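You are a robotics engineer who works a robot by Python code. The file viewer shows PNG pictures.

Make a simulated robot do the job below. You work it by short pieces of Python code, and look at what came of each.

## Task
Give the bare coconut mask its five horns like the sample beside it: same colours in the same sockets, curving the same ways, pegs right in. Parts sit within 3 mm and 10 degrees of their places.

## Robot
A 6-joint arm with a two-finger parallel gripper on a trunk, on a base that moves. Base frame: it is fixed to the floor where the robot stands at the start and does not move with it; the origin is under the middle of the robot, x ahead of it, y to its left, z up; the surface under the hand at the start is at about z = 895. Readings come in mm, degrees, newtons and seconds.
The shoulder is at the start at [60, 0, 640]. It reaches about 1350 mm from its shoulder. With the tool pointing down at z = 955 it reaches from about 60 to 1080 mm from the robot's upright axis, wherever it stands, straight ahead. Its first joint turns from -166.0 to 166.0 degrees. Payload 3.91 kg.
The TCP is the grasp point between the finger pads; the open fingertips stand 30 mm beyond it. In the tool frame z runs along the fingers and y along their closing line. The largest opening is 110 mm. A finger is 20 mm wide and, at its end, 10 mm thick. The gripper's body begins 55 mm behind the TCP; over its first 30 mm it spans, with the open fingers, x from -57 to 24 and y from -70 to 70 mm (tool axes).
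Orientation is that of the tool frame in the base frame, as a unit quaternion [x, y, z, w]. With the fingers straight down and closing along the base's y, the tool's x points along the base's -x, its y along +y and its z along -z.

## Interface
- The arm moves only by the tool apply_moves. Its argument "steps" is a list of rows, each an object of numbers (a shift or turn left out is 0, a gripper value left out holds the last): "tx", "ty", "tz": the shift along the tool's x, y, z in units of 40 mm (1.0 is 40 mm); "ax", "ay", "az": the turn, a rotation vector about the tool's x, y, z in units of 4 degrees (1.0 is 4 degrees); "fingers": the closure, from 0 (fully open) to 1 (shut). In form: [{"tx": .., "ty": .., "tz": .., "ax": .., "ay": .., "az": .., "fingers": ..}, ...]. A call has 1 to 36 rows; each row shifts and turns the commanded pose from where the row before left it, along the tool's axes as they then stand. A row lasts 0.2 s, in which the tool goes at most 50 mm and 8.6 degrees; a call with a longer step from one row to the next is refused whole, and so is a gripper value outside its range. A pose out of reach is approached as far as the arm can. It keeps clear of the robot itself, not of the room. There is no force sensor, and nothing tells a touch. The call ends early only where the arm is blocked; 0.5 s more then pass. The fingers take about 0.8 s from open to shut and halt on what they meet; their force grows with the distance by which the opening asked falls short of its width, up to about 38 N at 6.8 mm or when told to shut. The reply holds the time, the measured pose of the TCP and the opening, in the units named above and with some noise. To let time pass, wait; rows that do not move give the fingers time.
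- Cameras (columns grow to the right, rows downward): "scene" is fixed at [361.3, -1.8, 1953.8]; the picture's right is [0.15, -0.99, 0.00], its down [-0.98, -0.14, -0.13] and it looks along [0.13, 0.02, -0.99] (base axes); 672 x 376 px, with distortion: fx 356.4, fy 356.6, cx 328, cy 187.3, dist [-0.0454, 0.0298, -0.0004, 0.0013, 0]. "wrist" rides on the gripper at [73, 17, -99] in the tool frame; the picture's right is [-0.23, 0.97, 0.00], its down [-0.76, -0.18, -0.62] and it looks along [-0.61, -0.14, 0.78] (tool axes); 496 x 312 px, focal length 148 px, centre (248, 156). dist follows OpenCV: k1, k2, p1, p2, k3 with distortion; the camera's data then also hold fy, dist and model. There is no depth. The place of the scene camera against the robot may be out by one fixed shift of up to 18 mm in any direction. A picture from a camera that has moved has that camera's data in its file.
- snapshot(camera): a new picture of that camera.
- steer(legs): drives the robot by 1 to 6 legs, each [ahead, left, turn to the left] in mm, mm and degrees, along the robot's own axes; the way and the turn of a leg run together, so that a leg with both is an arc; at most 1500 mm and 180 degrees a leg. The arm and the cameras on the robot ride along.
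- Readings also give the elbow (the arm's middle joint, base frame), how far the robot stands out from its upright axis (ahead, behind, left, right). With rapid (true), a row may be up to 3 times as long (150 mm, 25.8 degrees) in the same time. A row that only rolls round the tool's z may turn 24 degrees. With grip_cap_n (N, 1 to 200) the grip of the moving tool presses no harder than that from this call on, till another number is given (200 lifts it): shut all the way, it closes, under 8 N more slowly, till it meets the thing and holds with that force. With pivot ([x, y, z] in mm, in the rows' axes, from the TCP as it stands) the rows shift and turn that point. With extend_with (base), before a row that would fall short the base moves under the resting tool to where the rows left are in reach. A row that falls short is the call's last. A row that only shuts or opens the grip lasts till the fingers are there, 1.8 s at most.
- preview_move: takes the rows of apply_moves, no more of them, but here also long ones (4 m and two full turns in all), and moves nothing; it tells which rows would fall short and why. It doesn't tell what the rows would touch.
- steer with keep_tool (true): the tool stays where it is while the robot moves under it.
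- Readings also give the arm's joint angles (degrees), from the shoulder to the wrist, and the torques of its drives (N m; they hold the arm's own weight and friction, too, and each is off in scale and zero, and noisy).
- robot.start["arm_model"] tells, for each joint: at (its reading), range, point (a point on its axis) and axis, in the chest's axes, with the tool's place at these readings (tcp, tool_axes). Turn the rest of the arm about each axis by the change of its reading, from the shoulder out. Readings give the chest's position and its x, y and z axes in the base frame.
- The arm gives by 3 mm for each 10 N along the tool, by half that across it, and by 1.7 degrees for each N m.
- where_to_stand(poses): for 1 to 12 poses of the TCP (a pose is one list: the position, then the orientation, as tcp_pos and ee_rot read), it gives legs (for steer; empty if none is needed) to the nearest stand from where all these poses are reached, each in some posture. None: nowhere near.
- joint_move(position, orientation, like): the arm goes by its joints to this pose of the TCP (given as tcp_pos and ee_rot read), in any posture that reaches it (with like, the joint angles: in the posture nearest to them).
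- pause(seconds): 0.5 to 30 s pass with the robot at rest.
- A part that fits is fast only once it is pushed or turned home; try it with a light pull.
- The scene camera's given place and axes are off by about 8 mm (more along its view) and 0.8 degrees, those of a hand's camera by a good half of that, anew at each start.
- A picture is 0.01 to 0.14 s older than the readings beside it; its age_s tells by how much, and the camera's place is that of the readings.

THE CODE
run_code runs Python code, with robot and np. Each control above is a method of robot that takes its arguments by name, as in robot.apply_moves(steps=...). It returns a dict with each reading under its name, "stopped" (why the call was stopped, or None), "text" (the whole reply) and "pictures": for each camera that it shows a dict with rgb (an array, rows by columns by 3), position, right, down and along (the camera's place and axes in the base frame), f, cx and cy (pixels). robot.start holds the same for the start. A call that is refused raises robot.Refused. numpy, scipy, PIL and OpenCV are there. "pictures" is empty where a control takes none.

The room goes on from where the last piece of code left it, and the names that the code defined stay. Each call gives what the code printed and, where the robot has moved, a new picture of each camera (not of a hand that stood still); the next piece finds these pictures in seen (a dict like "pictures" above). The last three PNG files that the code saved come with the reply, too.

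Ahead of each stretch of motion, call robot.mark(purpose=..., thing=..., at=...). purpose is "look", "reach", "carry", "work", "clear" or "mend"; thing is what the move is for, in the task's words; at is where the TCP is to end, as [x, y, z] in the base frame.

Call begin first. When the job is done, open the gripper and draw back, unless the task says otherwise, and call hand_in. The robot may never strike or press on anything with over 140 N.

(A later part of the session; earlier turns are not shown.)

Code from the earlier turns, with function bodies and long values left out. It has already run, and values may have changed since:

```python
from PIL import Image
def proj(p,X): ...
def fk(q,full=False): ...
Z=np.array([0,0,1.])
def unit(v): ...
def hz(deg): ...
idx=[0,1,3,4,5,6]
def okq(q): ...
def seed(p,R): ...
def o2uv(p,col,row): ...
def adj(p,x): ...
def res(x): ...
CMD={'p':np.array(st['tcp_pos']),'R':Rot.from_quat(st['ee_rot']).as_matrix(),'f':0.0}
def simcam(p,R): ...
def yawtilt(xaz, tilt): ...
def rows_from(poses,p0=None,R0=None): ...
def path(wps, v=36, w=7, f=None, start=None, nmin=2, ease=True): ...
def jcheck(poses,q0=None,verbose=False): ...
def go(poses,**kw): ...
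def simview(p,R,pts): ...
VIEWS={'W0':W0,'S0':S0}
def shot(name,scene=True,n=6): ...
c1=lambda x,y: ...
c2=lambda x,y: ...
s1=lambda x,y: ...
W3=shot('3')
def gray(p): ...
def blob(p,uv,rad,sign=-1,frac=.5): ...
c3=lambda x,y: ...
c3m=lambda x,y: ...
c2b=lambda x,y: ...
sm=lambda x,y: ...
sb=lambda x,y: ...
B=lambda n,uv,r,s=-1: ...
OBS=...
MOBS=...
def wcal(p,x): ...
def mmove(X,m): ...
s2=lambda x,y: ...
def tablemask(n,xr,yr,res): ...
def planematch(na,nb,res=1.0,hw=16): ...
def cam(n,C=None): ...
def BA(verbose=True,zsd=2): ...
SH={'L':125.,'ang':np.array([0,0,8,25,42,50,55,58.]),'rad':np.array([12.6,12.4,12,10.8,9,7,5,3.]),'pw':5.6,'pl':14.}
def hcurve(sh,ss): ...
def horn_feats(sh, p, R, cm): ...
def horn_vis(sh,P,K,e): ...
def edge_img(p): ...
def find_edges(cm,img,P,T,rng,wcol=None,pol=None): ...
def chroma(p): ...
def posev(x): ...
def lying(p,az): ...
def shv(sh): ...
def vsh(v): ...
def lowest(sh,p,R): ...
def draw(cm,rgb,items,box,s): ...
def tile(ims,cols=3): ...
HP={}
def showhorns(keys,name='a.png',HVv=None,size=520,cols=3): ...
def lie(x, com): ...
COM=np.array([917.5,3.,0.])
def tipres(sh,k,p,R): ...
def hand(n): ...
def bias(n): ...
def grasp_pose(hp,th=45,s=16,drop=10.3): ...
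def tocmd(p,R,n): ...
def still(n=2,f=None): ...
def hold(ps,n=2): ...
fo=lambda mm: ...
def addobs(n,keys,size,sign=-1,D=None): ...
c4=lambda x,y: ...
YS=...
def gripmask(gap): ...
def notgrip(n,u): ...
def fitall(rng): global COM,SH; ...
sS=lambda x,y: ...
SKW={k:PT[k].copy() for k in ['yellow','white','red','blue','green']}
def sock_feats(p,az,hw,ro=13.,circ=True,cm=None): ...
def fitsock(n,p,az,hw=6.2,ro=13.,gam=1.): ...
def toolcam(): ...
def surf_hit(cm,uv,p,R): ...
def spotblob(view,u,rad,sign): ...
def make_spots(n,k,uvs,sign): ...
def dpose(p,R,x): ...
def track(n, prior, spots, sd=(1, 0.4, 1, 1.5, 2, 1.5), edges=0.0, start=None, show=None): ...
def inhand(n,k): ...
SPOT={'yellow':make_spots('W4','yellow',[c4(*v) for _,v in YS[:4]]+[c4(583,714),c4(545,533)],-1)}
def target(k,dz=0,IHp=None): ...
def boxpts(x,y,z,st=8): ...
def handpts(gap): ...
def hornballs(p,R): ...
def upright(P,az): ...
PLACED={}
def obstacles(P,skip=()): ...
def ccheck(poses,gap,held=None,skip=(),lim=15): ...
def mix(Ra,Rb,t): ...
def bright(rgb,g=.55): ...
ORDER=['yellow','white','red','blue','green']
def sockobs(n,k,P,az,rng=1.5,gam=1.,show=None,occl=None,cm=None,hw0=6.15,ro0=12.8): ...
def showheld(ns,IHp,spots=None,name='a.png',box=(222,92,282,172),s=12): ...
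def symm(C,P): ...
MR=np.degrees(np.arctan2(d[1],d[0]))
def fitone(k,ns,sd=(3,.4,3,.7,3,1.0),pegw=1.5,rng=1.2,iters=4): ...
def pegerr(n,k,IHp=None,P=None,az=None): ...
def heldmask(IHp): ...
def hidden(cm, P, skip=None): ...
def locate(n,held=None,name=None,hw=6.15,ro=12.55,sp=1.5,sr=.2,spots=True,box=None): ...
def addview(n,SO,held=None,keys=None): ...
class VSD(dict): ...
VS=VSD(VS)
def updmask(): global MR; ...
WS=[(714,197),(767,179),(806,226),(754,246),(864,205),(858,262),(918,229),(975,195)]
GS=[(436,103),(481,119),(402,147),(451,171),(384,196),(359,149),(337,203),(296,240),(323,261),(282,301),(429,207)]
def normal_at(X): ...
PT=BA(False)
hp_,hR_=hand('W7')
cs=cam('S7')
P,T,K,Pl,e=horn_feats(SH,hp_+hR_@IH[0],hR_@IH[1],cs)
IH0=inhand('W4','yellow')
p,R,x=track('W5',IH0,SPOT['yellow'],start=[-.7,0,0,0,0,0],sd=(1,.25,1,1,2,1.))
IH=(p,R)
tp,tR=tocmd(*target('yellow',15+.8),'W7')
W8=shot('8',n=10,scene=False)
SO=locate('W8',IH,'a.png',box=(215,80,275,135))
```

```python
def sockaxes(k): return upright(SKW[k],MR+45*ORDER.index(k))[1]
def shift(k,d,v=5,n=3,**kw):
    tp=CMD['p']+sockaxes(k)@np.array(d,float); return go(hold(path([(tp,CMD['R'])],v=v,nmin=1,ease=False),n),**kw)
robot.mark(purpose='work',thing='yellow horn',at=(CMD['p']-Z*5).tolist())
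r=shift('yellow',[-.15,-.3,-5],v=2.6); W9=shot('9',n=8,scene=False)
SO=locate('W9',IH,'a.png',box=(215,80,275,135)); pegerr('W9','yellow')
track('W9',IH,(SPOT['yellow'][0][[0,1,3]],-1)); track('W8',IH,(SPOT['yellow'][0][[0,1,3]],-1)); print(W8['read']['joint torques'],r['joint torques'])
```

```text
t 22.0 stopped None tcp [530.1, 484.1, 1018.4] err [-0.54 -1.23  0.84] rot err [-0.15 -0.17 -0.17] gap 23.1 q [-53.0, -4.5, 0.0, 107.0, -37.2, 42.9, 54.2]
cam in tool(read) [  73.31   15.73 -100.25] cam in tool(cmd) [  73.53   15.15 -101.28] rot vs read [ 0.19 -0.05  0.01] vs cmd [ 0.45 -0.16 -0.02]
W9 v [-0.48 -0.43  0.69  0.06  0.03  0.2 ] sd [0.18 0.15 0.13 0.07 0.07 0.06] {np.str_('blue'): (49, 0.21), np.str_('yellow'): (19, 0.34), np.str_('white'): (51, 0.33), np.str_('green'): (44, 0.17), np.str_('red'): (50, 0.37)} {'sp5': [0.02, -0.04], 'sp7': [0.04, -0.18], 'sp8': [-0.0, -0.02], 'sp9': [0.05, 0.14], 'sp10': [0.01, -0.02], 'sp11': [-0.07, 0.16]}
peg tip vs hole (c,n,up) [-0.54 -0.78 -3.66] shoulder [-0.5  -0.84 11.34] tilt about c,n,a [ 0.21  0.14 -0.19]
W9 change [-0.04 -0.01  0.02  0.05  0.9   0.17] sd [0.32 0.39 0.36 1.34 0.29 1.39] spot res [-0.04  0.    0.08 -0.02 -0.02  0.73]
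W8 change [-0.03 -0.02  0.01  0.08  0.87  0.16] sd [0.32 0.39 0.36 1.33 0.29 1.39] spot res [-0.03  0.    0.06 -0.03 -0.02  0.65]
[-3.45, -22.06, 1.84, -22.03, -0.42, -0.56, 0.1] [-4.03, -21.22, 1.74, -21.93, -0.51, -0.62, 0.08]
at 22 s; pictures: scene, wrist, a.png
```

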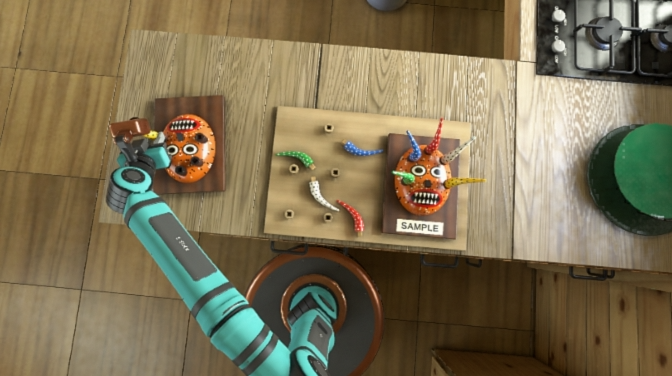

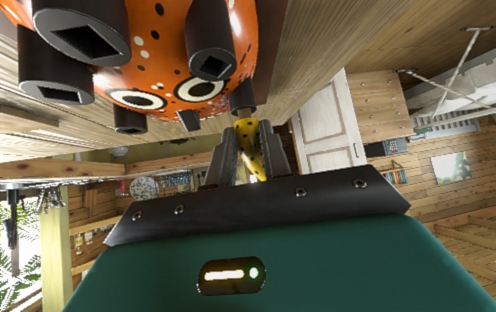

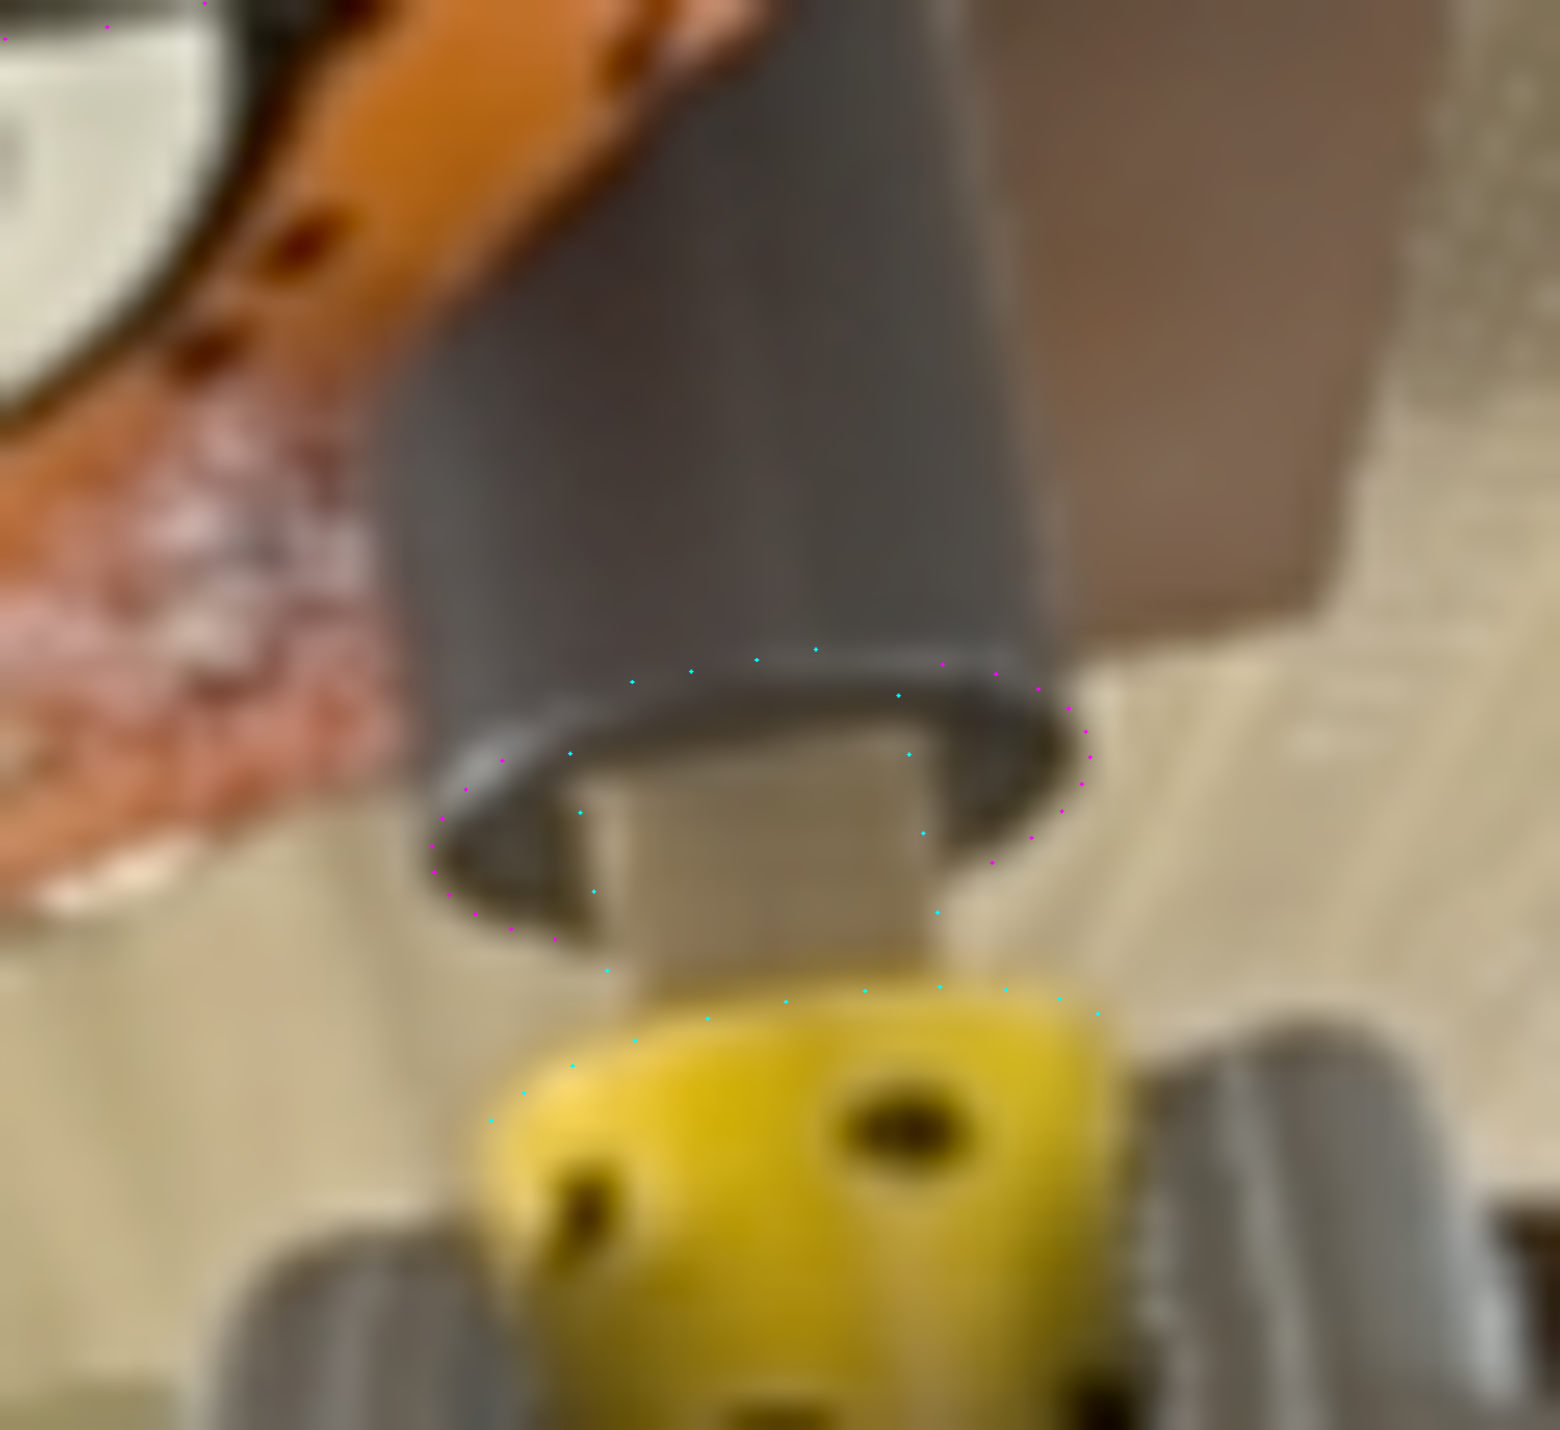

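```python
SH['pl']=14.2
robot.mark(purpose='work',thing='yellow horn',at=(CMD['p']-Z*15.5).tolist())
r=shift('yellow',[.1,.2,-15.5],v=4); W10=shot('10',n=8,scene=False)
SO=locate('W10',IH,'a.png',box=(215,80,275,135)); pegerr('W10','yellow')
track('W10',IH,(SPOT['yellow'][0][[0,1,3]],-1)); print(r['joint torques']); print(bias('W8')[0],bias('W9')[0],bias('W10')[0])
```

```text
t 23.5 stopped None tcp [529.1, 483.3, 1006.2] err [-1.32 -2.09  4.14] rot err [ 0.04 -0.65 -0.12] gap 23.1 q [-53.1, -4.4, 0.0, 108.3, -38.8, 41.5, 56.0]
cam in tool(read) [ 72.42  16.34 -99.48] cam in tool(cmd) [  71.87   15.09 -102.87] rot vs read [ 0.06 -0.1  -0.08] vs cmd [ 0.27 -0.73 -0.13]
W10 v [-0.81  0.48  0.29  0.04 -0.09  0.21] sd [0.17 0.14 0.14 0.07 0.08 0.06] {np.str_('white'): (51, 0.39), np.str_('blue'): (52, 0.24), np.str_('green'): (41, 0.18), np.str_('red'): (50, 0.34)} {'sp5': [-0.02, -0.16], 'sp7': [0.06, -0.2], 'sp8': [0.03, -0.02], 'sp9': [0.16, 0.11], 'sp10': [0.05, 0.03], 'sp11': [-0.34, -0.03]}
peg tip vs hole (c,n,up) [ -0.63  -0.85 -13.76] shoulder [-0.62 -0.76  0.44] tilt about c,n,a [-0.36  0.02 -0.1 ]
W10 change [-0.01 -0.01  0.04  0.04  0.83  0.16] sd [0.32 0.39 0.36 1.34 0.29 1.39] spot res [-0.04  0.    0.13 -0.02 -0.02  0.7 ]
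[-5.16, -13.89, 1.67, -13.5, 1.01, 0.73, 0.17]
[-1.49 -3.04 -0.13] [-0.44 -3.33  0.93] [-0.55 -3.67  5.34]
at 24 s; pictures: scene, wrist, a.png
```

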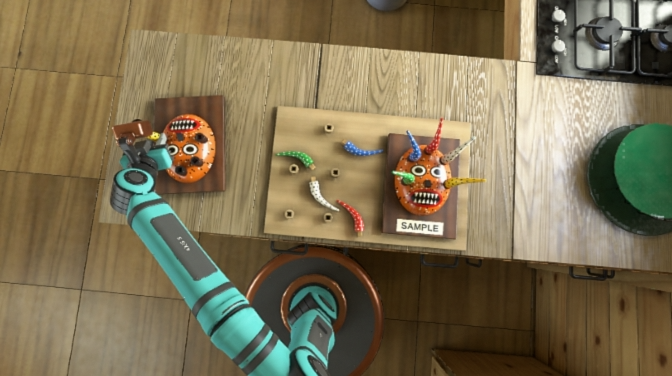

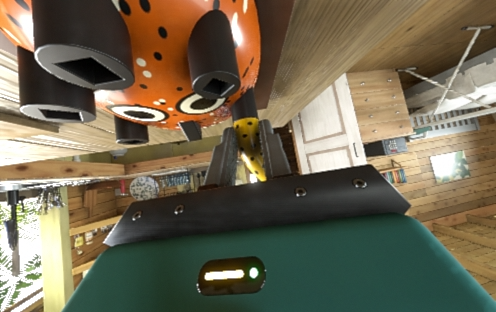

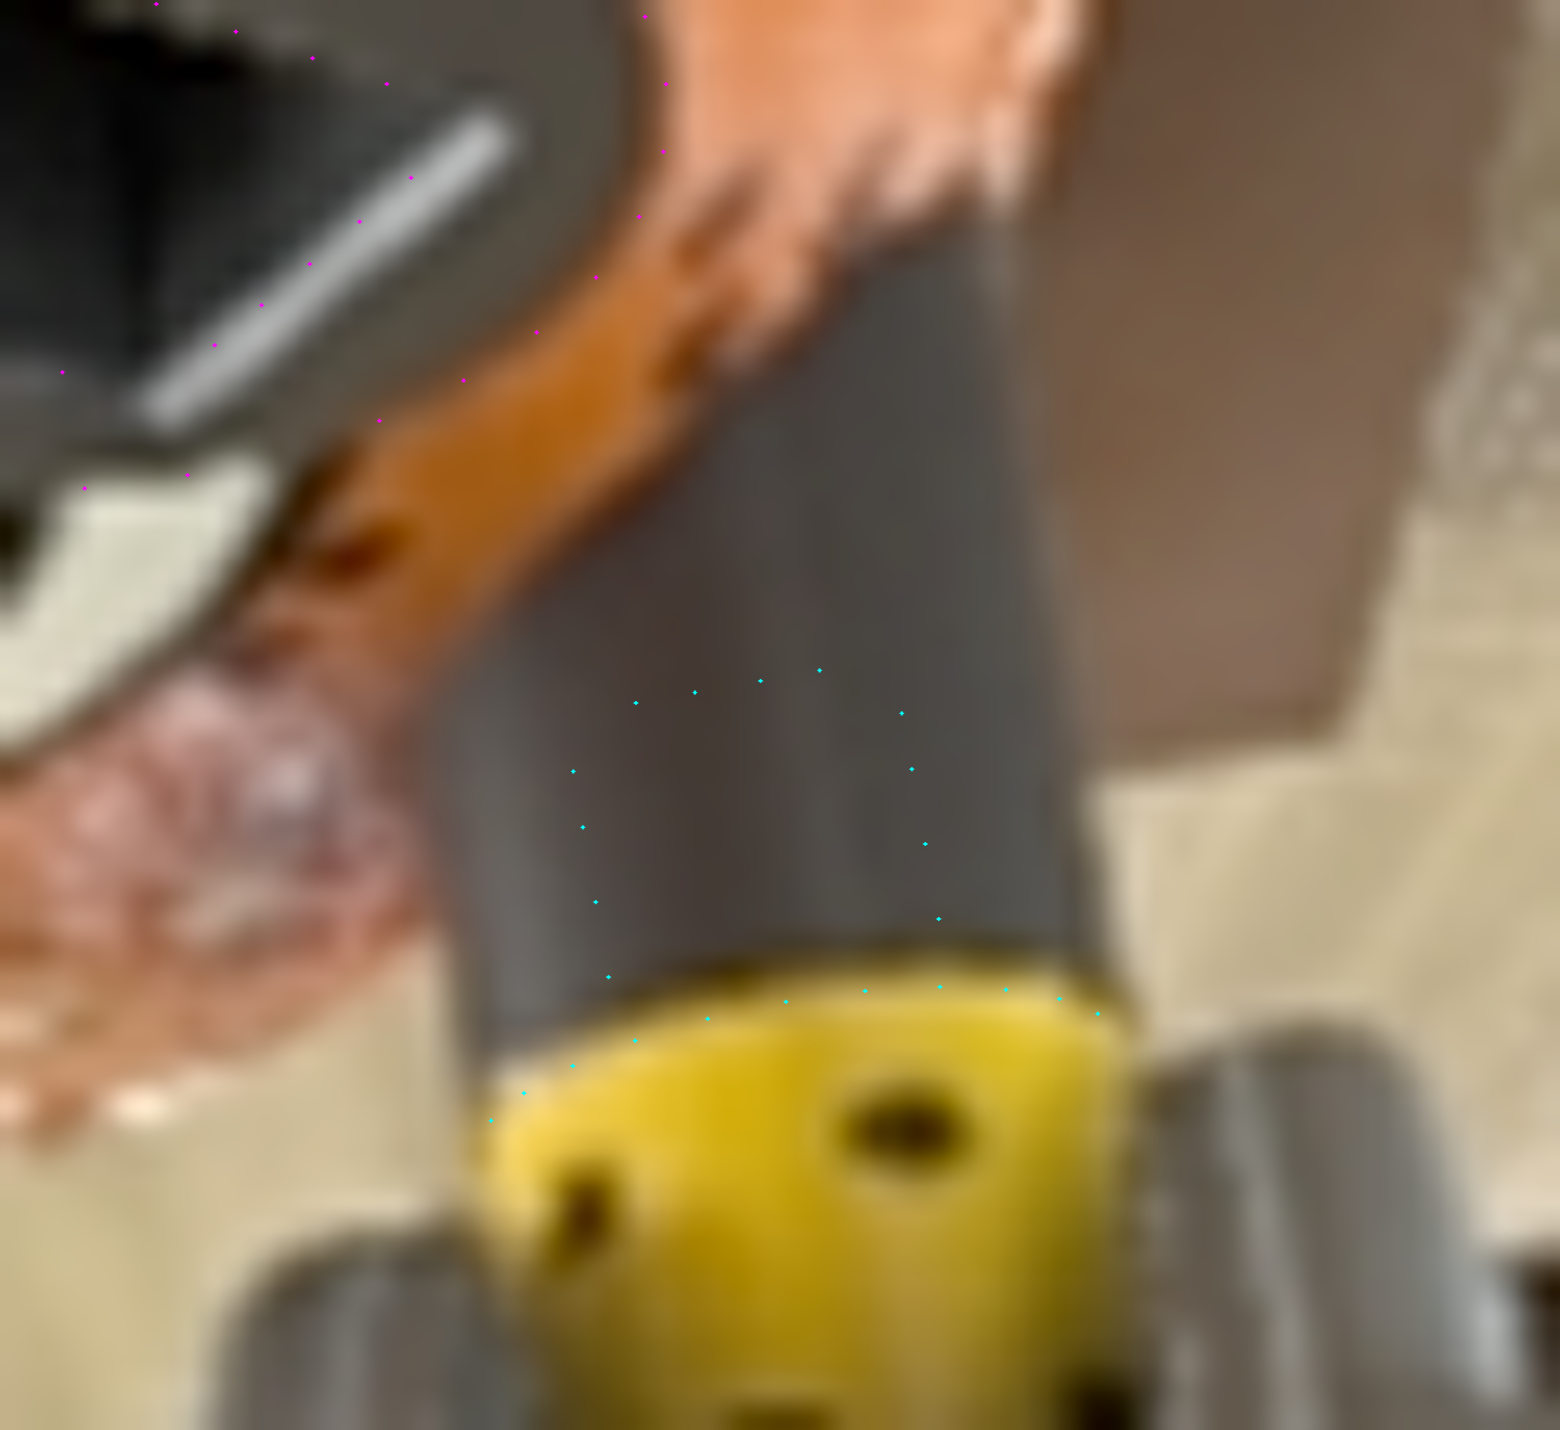

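```python
def force(r,r0):
    q=np.array(r['joint angles'],float); p0=fk(q)[0]; Jm=[]
    for i in idx:
        dq=q.copy(); dq[i]+=.01; Jm.append((fk(dq)[0]-p0)/1000/np.radians(.01))
    Jm=np.array(Jm); dt=(np.array(r['joint torques'])-np.array(r0['joint torques']))[idx]
    return -np.linalg.lstsq(Jm[:3],dt[:3],rcond=None)[0]
print('F at W10',force(W10['read'],W8['read']))
robot.mark(purpose='work',thing='yellow horn',at=(CMD['p']-Z*4).tolist())
r=shift('yellow',[0,0,-4],v=4,n=2); W11=shot('11',n=4,scene=False); locate('W11',IH); pegerr('W11','yellow'); print('F',force(r,W8['read']))
robot.mark(purpose='work',thing='yellow horn',at=(CMD['p']+Z*11.5).tolist())
r=shift('yellow',[0,0,11.5],v=4,n=2); W12=shot('12',n=6,scene=False); locate('W12',IH,'a.png',box=(215,80,275,135)); pegerr('W12','yellow'); print('F',force(r,W8['read']),r['joint torques'],bias('W12')[0])
```

```text
F at W10 [ 2.49 -1.09 12.6 ]
t 24.4 stopped None tcp [528.8, 483.3, 1006.1] err [-1.62 -2.09  8.04] rot err [-0.07 -1.04 -0.32] gap 23.1 q [-53.2, -4.4, 0.0, 108.3, -39.2, 41.5, 56.3]
cam in tool(read) [ 71.97  16.58 -99.38] cam in tool(cmd) [  69.36   15.91 -105.17] rot vs read [-0.09  0.02 -0.  ] vs cmd [ 0.41 -0.94 -0.07]
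W11 v [-1.47  0.7   0.03  0.12  0.03  0.13] sd [0.18 0.14 0.14 0.07 0.08 0.07] {np.str_('white'): (50, 0.46), np.str_('blue'): (51, 0.25), np.str_('green'): (40, 0.27), np.str_('red'): (50, 0.33)} {'sp5': [-0.13, -0.15], 'sp7': [0.03, -0.16], 'sp8': [0.01, 0.0], 'sp9': [0.06, 0.11], 'sp10': [-0.03, 0.09], 'sp11': [-0.41, 0.02], 'sp2': [0.83, 1.16]}
peg tip vs hole (c,n,up) [ -0.59  -0.71 -13.85] shoulder [-0.56 -0.58  0.35] tilt about c,n,a [-0.52  0.12 -0.1 ]
F [ 2.68 -0.89 19.27]
t 25.5 stopped None tcp [528.9, 483.6, 1009.4] err [-1.52 -1.79 -0.16] rot err [-0.52 -0.23 -0.45] gap 23.1 q [-53.2, -4.4, 0.0, 107.8, -38.1, 42.4, 55.3]
cam in tool(read) [ 73.24  16.29 -97.83] cam in tool(cmd) [ 74.86  16.18 -98.9 ] rot vs read [-0.09 -0.13 -0.21] vs cmd [ 0.62 -0.18 -0.31]
W12 v [-1.15  0.48 -0.34  0.11 -0.05  0.29] sd [0.17 0.14 0.14 0.07 0.08 0.06] {np.str_('white'): (51, 0.4), np.str_('blue'): (50, 0.19), np.str_('green'): (44, 0.24), np.str_('red'): (51, 0.33)} {'sp5': [0.01, -0.06], 'sp7': [0.12, -0.11], 'sp8': [-0.06, 0.01], 'sp9': [0.12, 0.07], 'sp10': [0.03, -0.04], 'sp11': [0.0, 0.28]}
peg tip vs hole (c,n,up) [ -0.34  -0.29 -12.56] shoulder [-0.25 -0.34  1.64] tilt about c,n,a [ 0.2   0.38 -0.19]
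F [ 3.48 -1.95 -0.9 ] [-6.04, -22.85, 1.95, -22.51, -0.4, -1.17, 0.21] [-0.79 -3.12 -0.76]
at 26 s; pictures: scene, wrist, a.png
```

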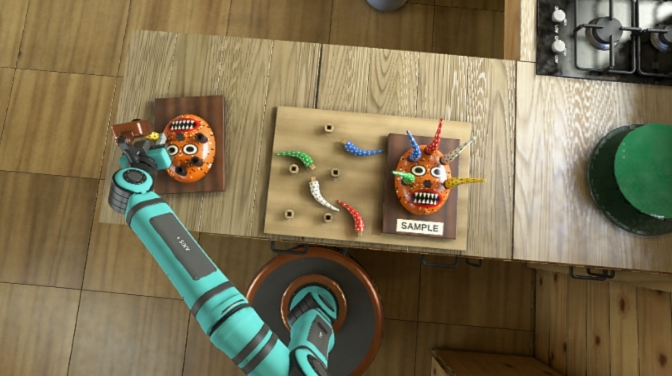

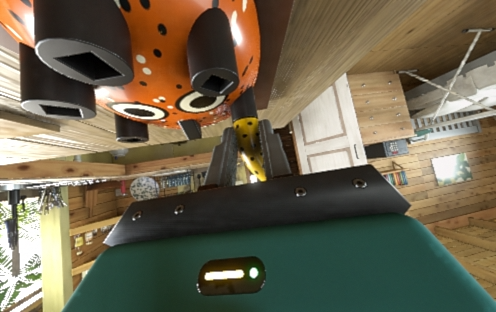

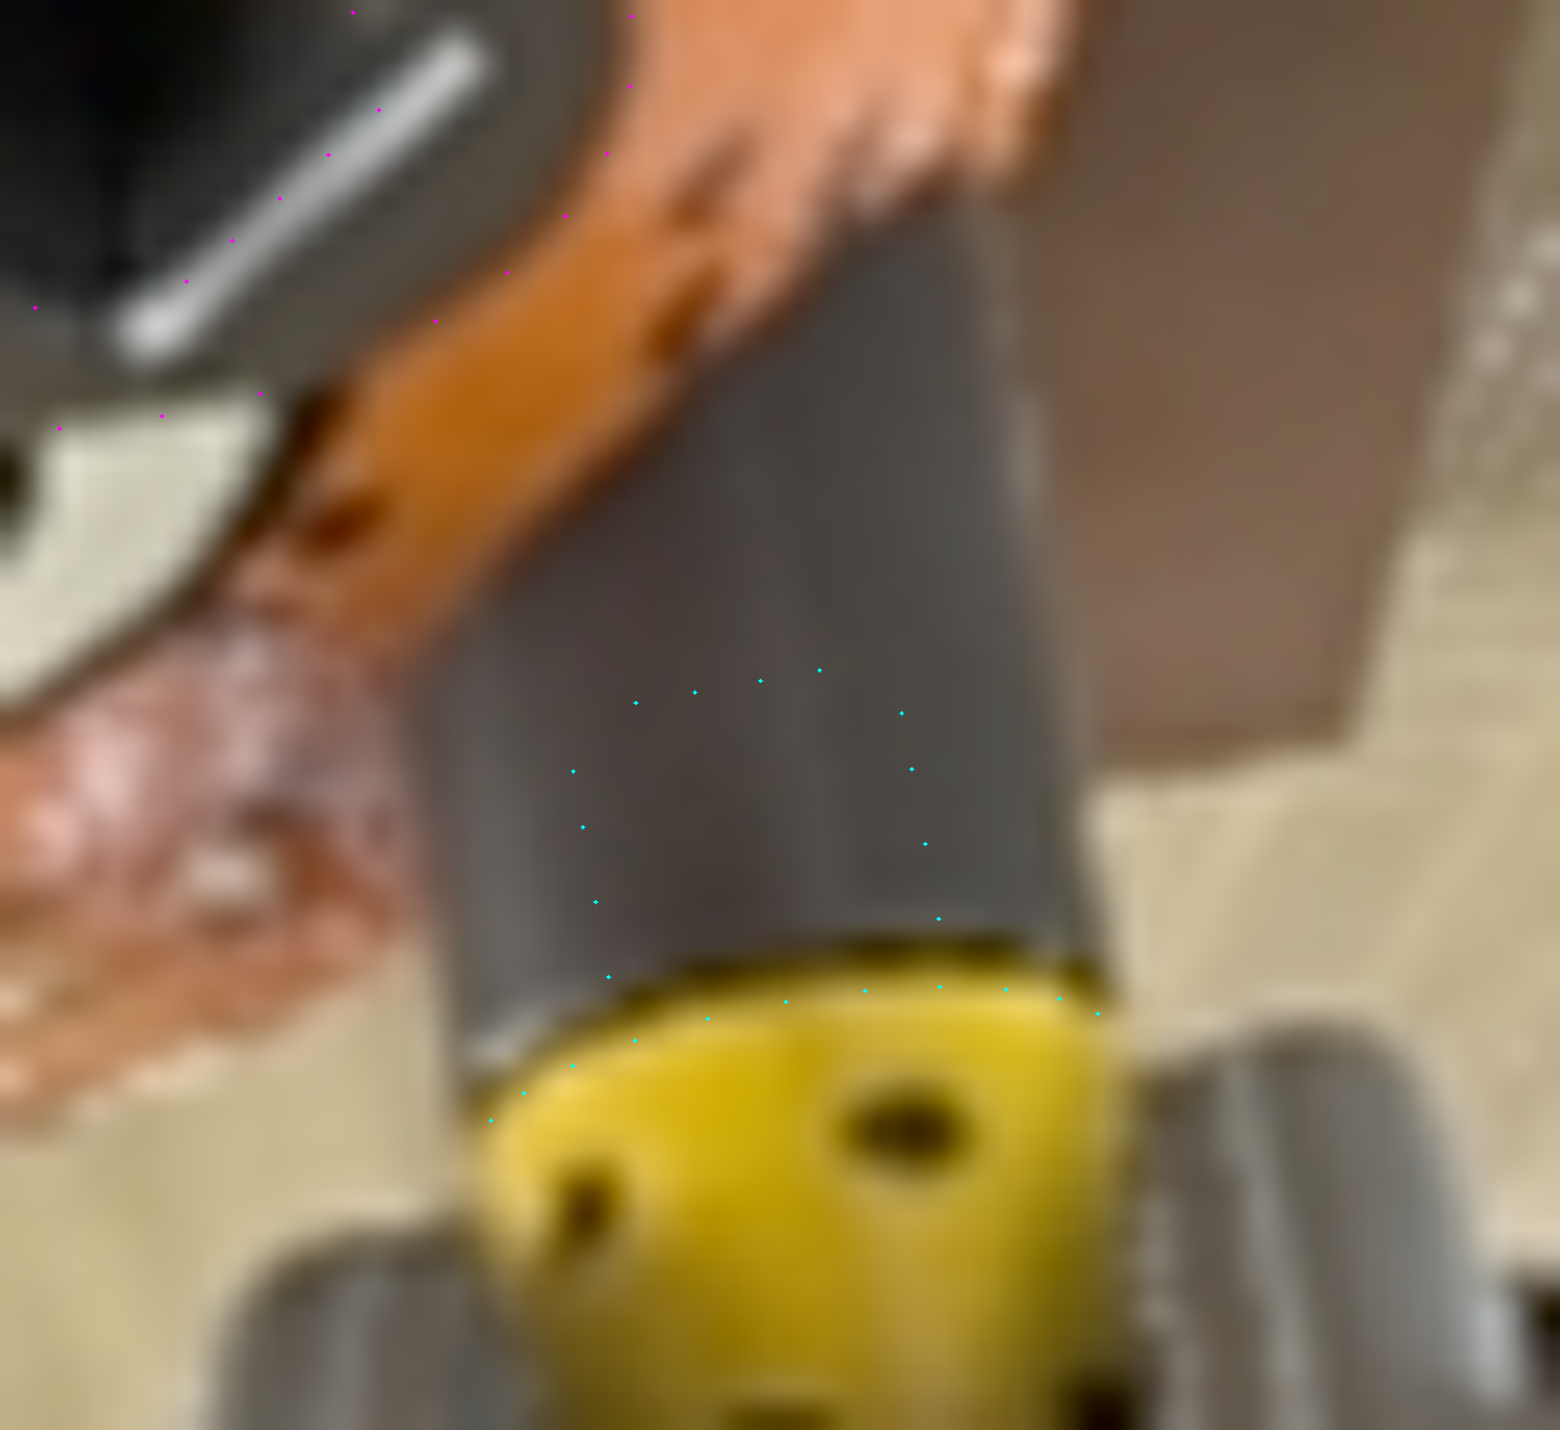

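```python
robot.mark(purpose='work',thing='yellow horn',at=(CMD['p']+Z*15).tolist())
r=shift('yellow',[.2,.3,15],v=5,n=2); W13=shot('13',n=6,scene=False); locate('W13',IH,'a.png',box=(215,80,275,135)); pegerr('W13','yellow'); print('F',force(r,W8['read']),r['joint torques'],bias('W13')[0])
print(sockaxes('yellow').T@(CMD['p']-W8['cmd'][0]))
```

```text
t 26.9 stopped None tcp [528.6, 484.2, 1024.4] err [-1.49 -1.33 -0.16] rot err [-0.15 -0.17 -0.17] gap 23.1 q [-53.3, -4.6, 0.0, 106.4, -36.9, 43.5, 53.8]
cam in tool(read) [  73.6    16.96 -100.71] cam in tool(cmd) [  75.19   16.6  -101.71] rot vs read [ 0.16 -0.07 -0.08] vs cmd [ 0.41 -0.18 -0.1 ]
W13 v [-0.66 -0.01  1.37  0.05 -0.03  0.17] sd [0.18 0.17 0.14 0.07 0.07 0.06] {np.str_('blue'): (47, 0.18), np.str_('yellow'): (31, 0.42), np.str_('white'): (52, 0.39), np.str_('green'): (48, 0.22), np.str_('red'): (44, 0.35)} {'sp5': [0.03, -0.05], 'sp7': [0.09, -0.05], 'sp8': [-0.03, 0.0], 'sp9': [0.08, 0.07], 'sp10': [0.04, 0.03], 'sp11': [-0.03, 0.15]}
peg tip vs hole (c,n,up) [0.75 0.61 3.62] shoulder [ 0.8   0.57 17.82] tilt about c,n,a [ 0.18  0.21 -0.16]
F [-0.02 -0.64  0.1 ] [-3.74, -21.79, 1.75, -22.07, -0.48, -0.54, 0.09] [-1.54 -2.49  0.41]
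[0.15 0.2  2.  ]
at 27 s; pictures: scene, wrist, a.png
```

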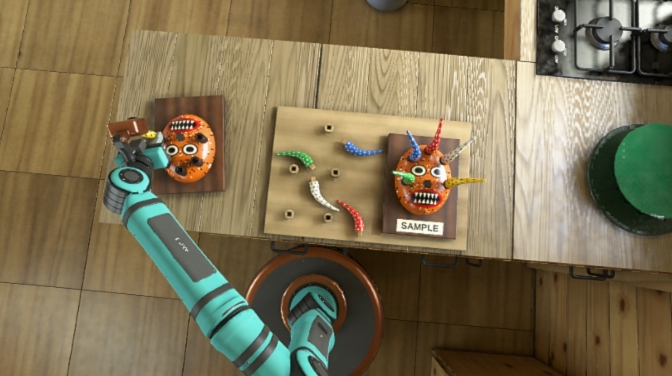

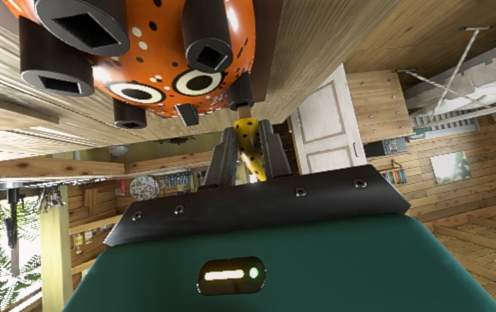

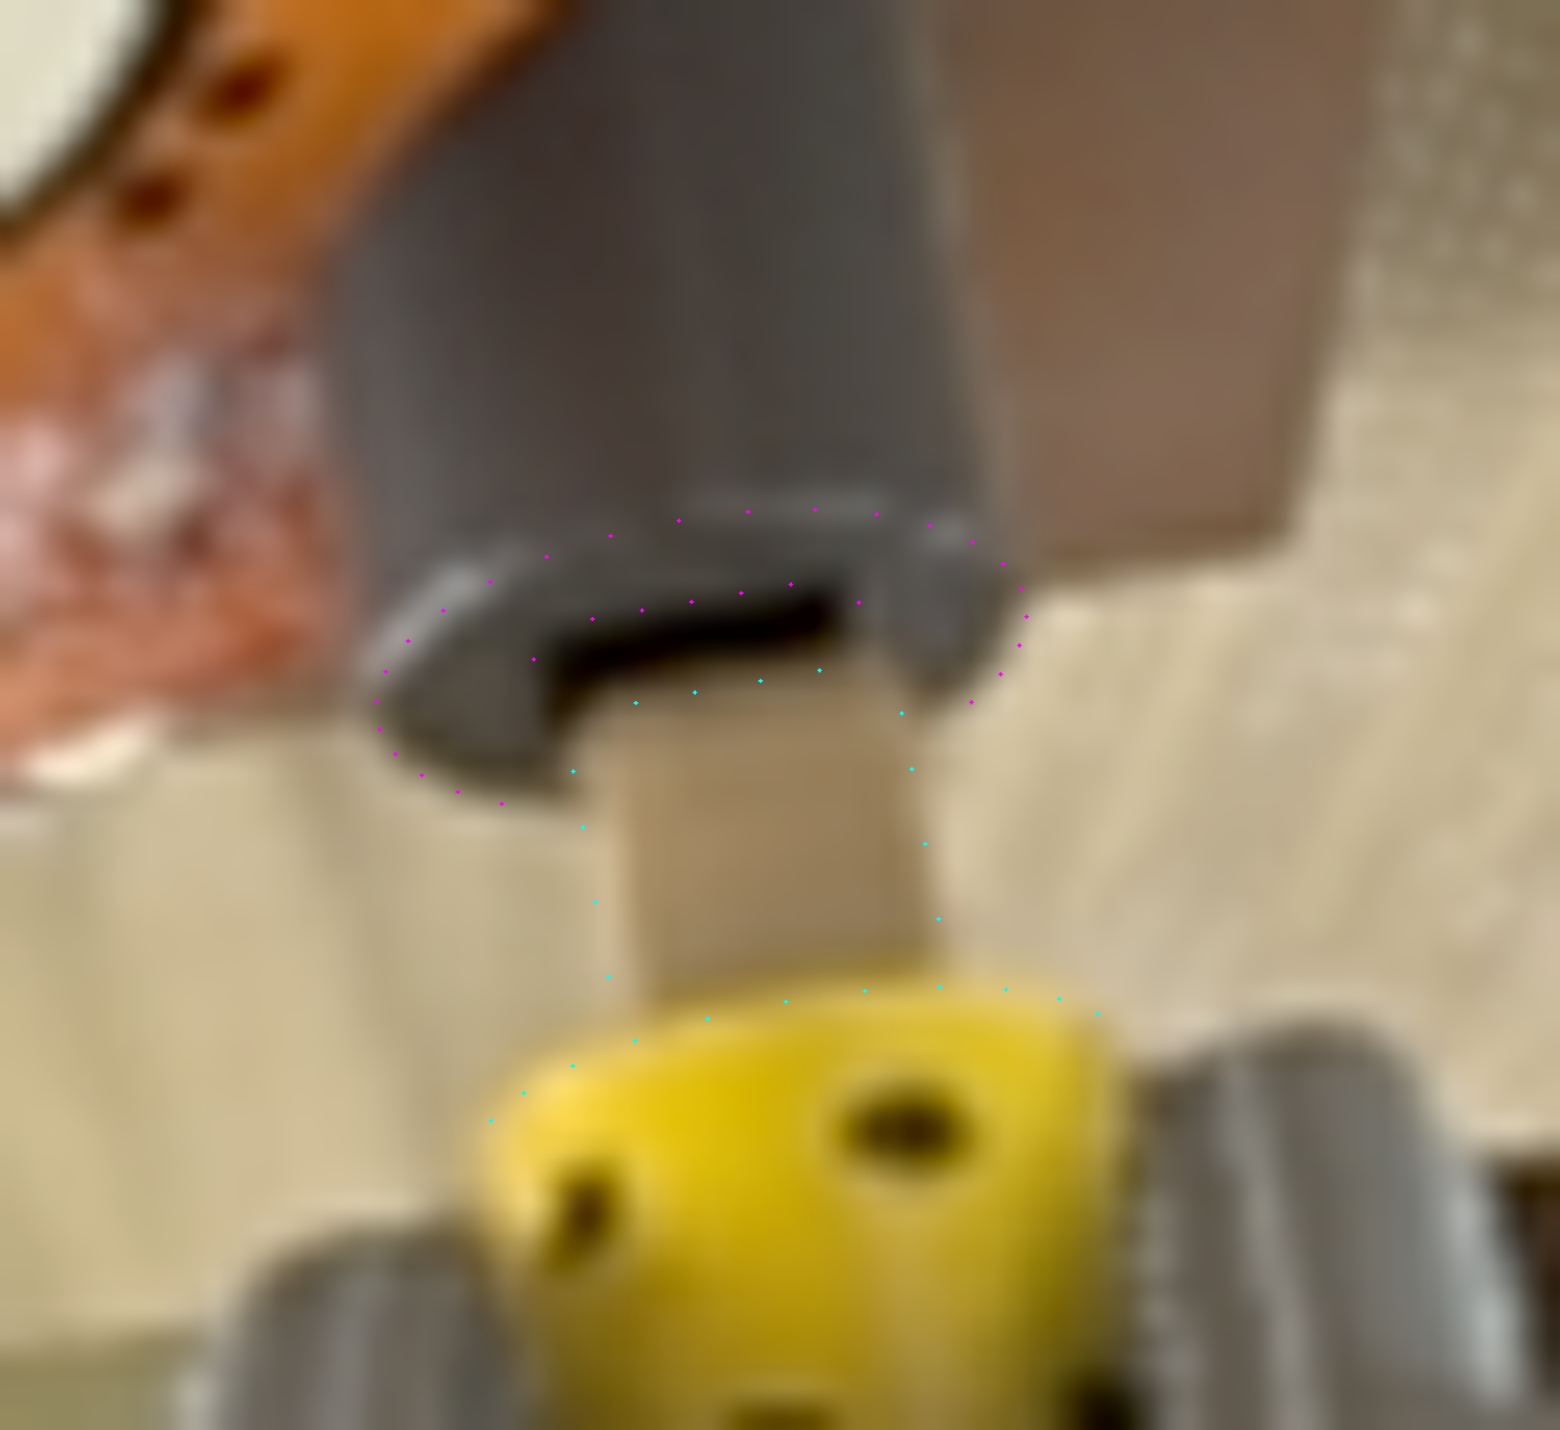

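```python
A_=sockaxes('yellow'); p0=CMD['p'].copy(); R0=CMD['R']
ps=[(p0+A_@np.array(d),R0,None) for d in ([-1.1,-1.3,-1.5],[-1.1,-1.3,-4],[-1.1,-1.3,-7],[-1.1,-1.3,-11],[-1.1,-1.3,-15],[-1.1,-1.3,-19],[-1.1,-1.3,-24],[-1.1,-1.3,-29],[-1.1,-1.3,-33.5])]
robot.mark(purpose='work',thing='yellow horn',at=ps[-1][0].tolist())
r=go(hold(ps,2)); W14=shot('14',n=6,scene=False); locate('W14',IH,'a.png',box=(215,80,275,135)); pegerr('W14','yellow'); print('F',force(r,W8['read']),r['joint torques'],bias('W14')[0]); track('W14',IH,(SPOT['yellow'][0][[0,1,3]],-1));
```

```text
t 29.2 stopped None tcp [529.4, 482.9, 1005.6] err [-2.18 -1.8  14.54] rot err [ 0.68 -1.69 -0.04] gap 23.2 q [-53.1, -4.6, 0.0, 109.0, -40.4, 40.2, 57.6]
cam in tool(read) [ 72.59  16.41 -98.71] cam in tool(cmd) [  66.98   15.49 -108.32] rot vs read [-0.02  0.01  0.14] vs cmd [-0.06 -1.81  0.24]
W14 v [-1.33 -0.06 -0.46  0.    0.04  0.17] sd [0.17 0.13 0.13 0.07 0.08 0.06] {np.str_('white'): (51, 0.51), np.str_('blue'): (51, 0.18), np.str_('green'): (45, 0.24), np.str_('red'): (51, 0.32)} {'sp5': [-0.1, -0.24], 'sp7': [0.15, -0.21], 'sp8': [0.05, -0.06], 'sp9': [0.01, 0.04], 'sp10': [-0.0, 0.01], 'sp11': [-0.02, 0.34], 'sp2': [0.22, 0.88]}
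peg tip vs hole (c,n,up) [ -0.76  -1.49 -15.37] shoulder [-0.91 -1.14 -1.17] tilt about c,n,a [-1.42 -0.58  0.01]
F [ 6.73  4.07 36.77] [-4.78, -0.22, 1.5, 4.2, 3.05, 3.7, 0.09] [-1.74 -3.63 14.35]
W14 change [ 0.14 -0.12  1.48  1.2   1.1   0.14] sd [0.32 0.35 0.3  1.32 0.3  1.41] spot res [-0.05 -0.01  0.07 -0.12 -0.01  0.06]
at 29 s; pictures: scene, wrist, a.png
```

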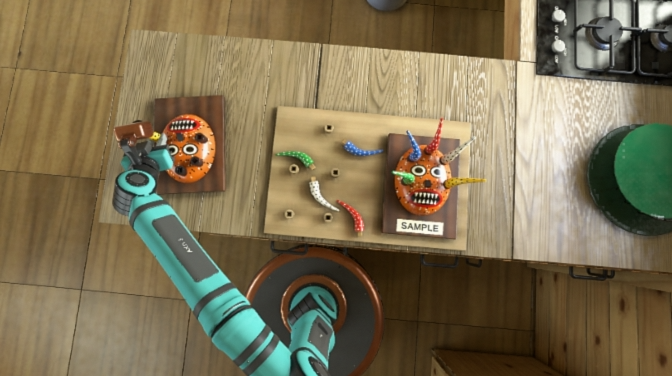

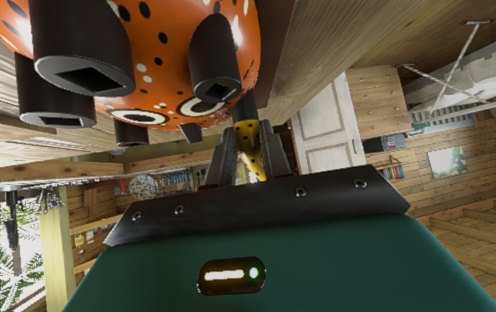

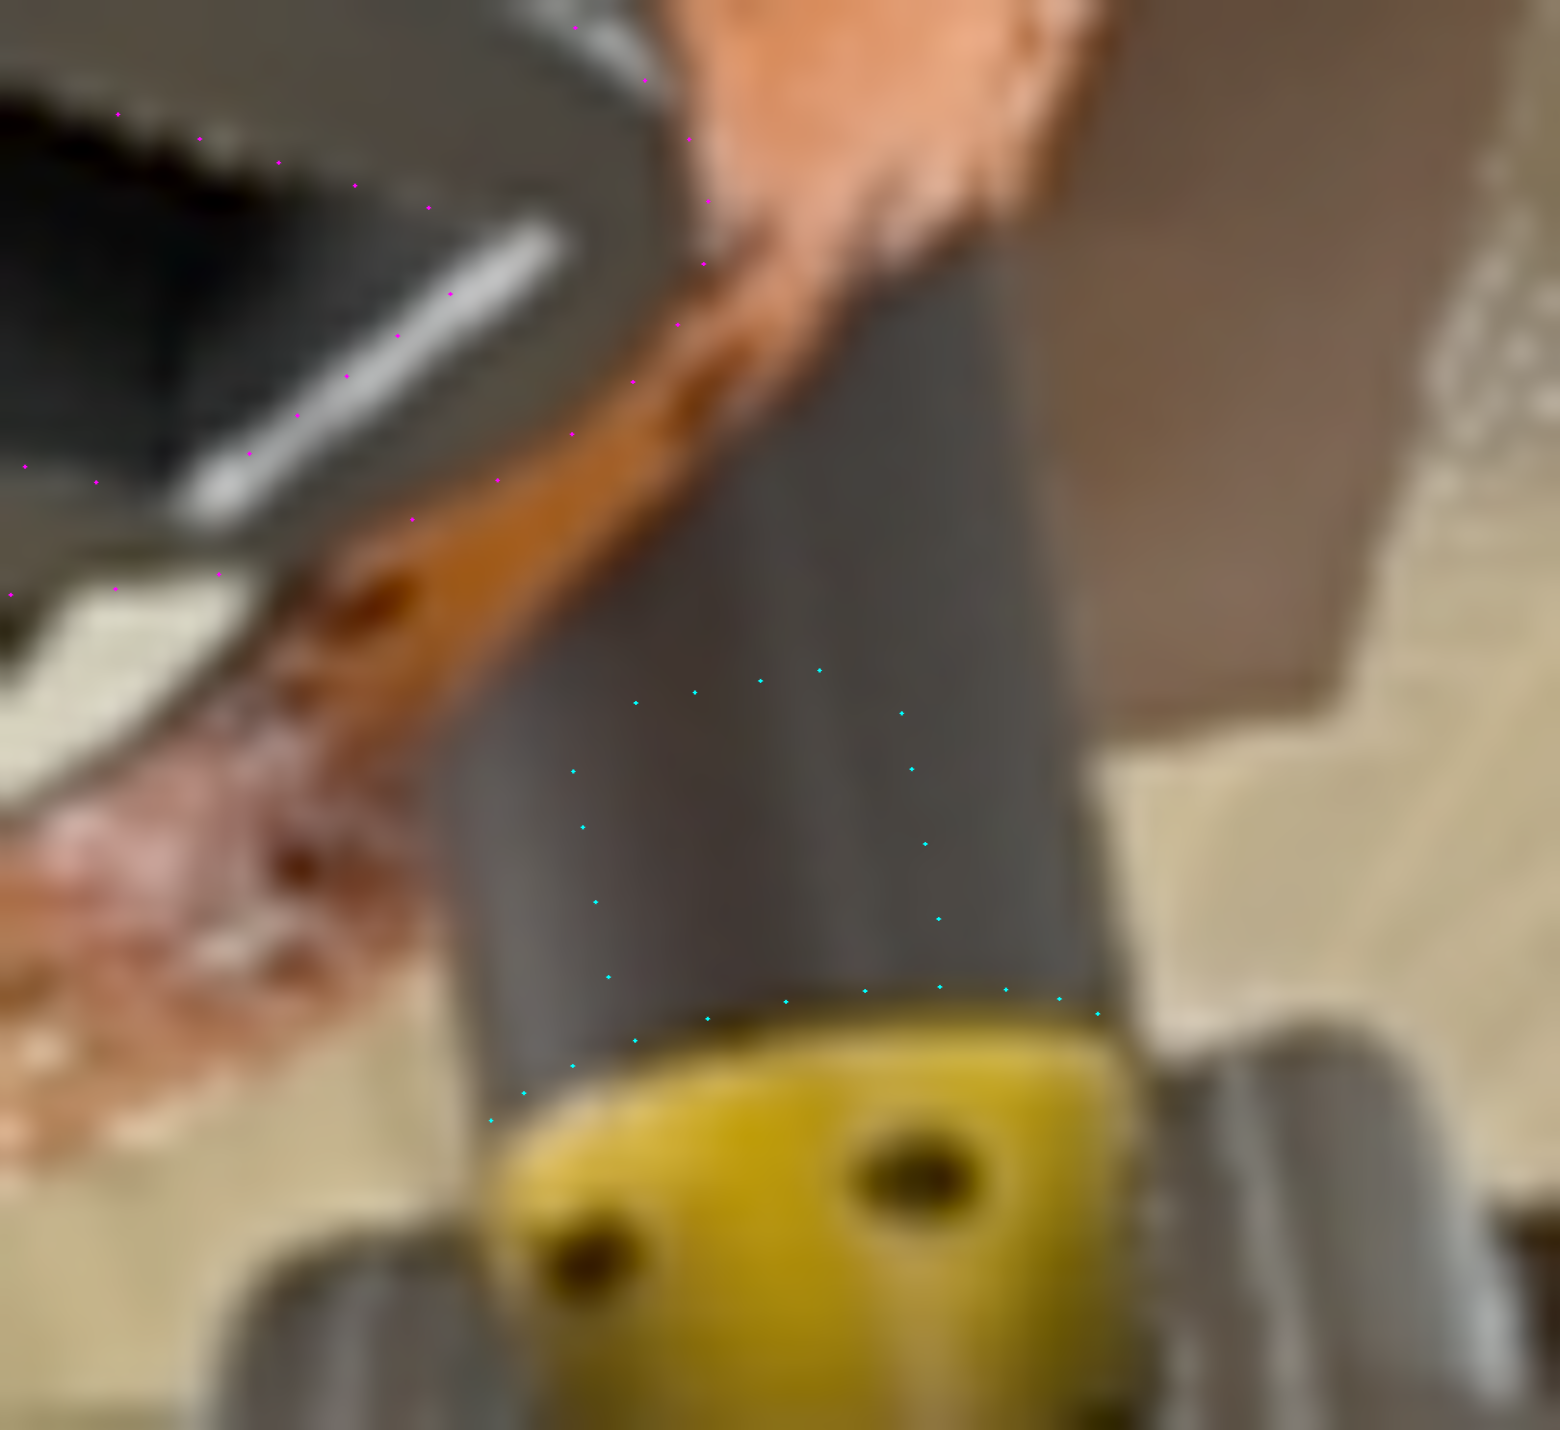

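```python
p,R,x=track('W14',IH,(SPOT['yellow'][0][[0,1,3,5]],-1),start=[.1,0,1.5,1,0,0],sd=(1,.3,2,2,.5,1)); IHs=(p,R); pegerr('W14','yellow',IHs)
robot.mark(purpose='work',thing='yellow horn',at=(CMD['p']+Z*16.6).tolist())
r=shift('yellow',[0,0,16.6],v=4.2,n=2); W15=shot('15',n=6,scene=False); locate('W15',IHs,'a.png',box=(215,80,275,135))
p,R,x=track('W15',IHs,(SPOT['yellow'][0][[0,1,3,5]],-1),sd=(1,.3,2,2,.5,1)); pegerr('W15','yellow',(p,R)); print('F',force(r,W8['read']),r['joint torques'],bias('W15')[0])
```

```text
W14 change [ 0.2  -0.03  1.7   0.51  0.75  0.15] sd [0.22 0.29 0.43 1.77 0.34 0.96] spot res [-0.01  0.05  0.02 -0.11 -0.2   0.18  0.35 -0.3 ]
peg tip vs hole (c,n,up) [ -0.77  -1.35 -13.67] shoulder [-0.73 -1.12  0.53] tilt about c,n,a [-0.91  0.17  0.15]
t 30.5 stopped None tcp [530.5, 483.2, 1008.0] err [-1.08 -1.5   0.34] rot err [-0.15 -0.17 -0.17] gap 23.2 q [-53.0, -4.4, 0.0, 107.9, -37.8, 41.9, 55.1]
cam in tool(read) [  73.4   16.9 -100.2] cam in tool(cmd) [  74.39   16.23 -101.31] rot vs read [0.17 0.01 0.05] vs cmd [ 0.42 -0.1   0.03]
W15 v [-1.   -0.19  1.    0.07  0.01  0.12] sd [0.17 0.14 0.13 0.07 0.08 0.06] {np.str_('blue'): (51, 0.18), np.str_('yellow'): (8, 0.52), np.str_('white'): (49, 0.4), np.str_('green'): (41, 0.2), np.str_('red'): (50, 0.3)} {'sp5': [-0.01, -0.16], 'sp7': [0.04, -0.09], 'sp8': [-0.02, -0.05], 'sp9': [0.1, 0.18], 'sp10': [0.05, 0.07], 'sp11': [-0.17, 0.11], 'sp2': [0.9, 1.09]}
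W15 change [-0.04 -0.02 -0.04  0.22  0.38  0.11] sd [0.23 0.29 0.42 1.74 0.26 0.96] spot res [-0.06  0.05  0.05 -0.11 -0.03  0.16  0.36 -0.31]
peg tip vs hole (c,n,up) [ -1.09  -0.94 -11.74] shoulder [-0.77 -1.19  2.46] tilt about c,n,a [1.01 1.3  0.05]
F [0.53 0.65 0.08] [-3.4, -22.32, 1.8, -21.79, -0.54, -0.58, 0.15] [-0.98 -3.04  0.3 ]
at 31 s; pictures: scene, wrist, a.png
```

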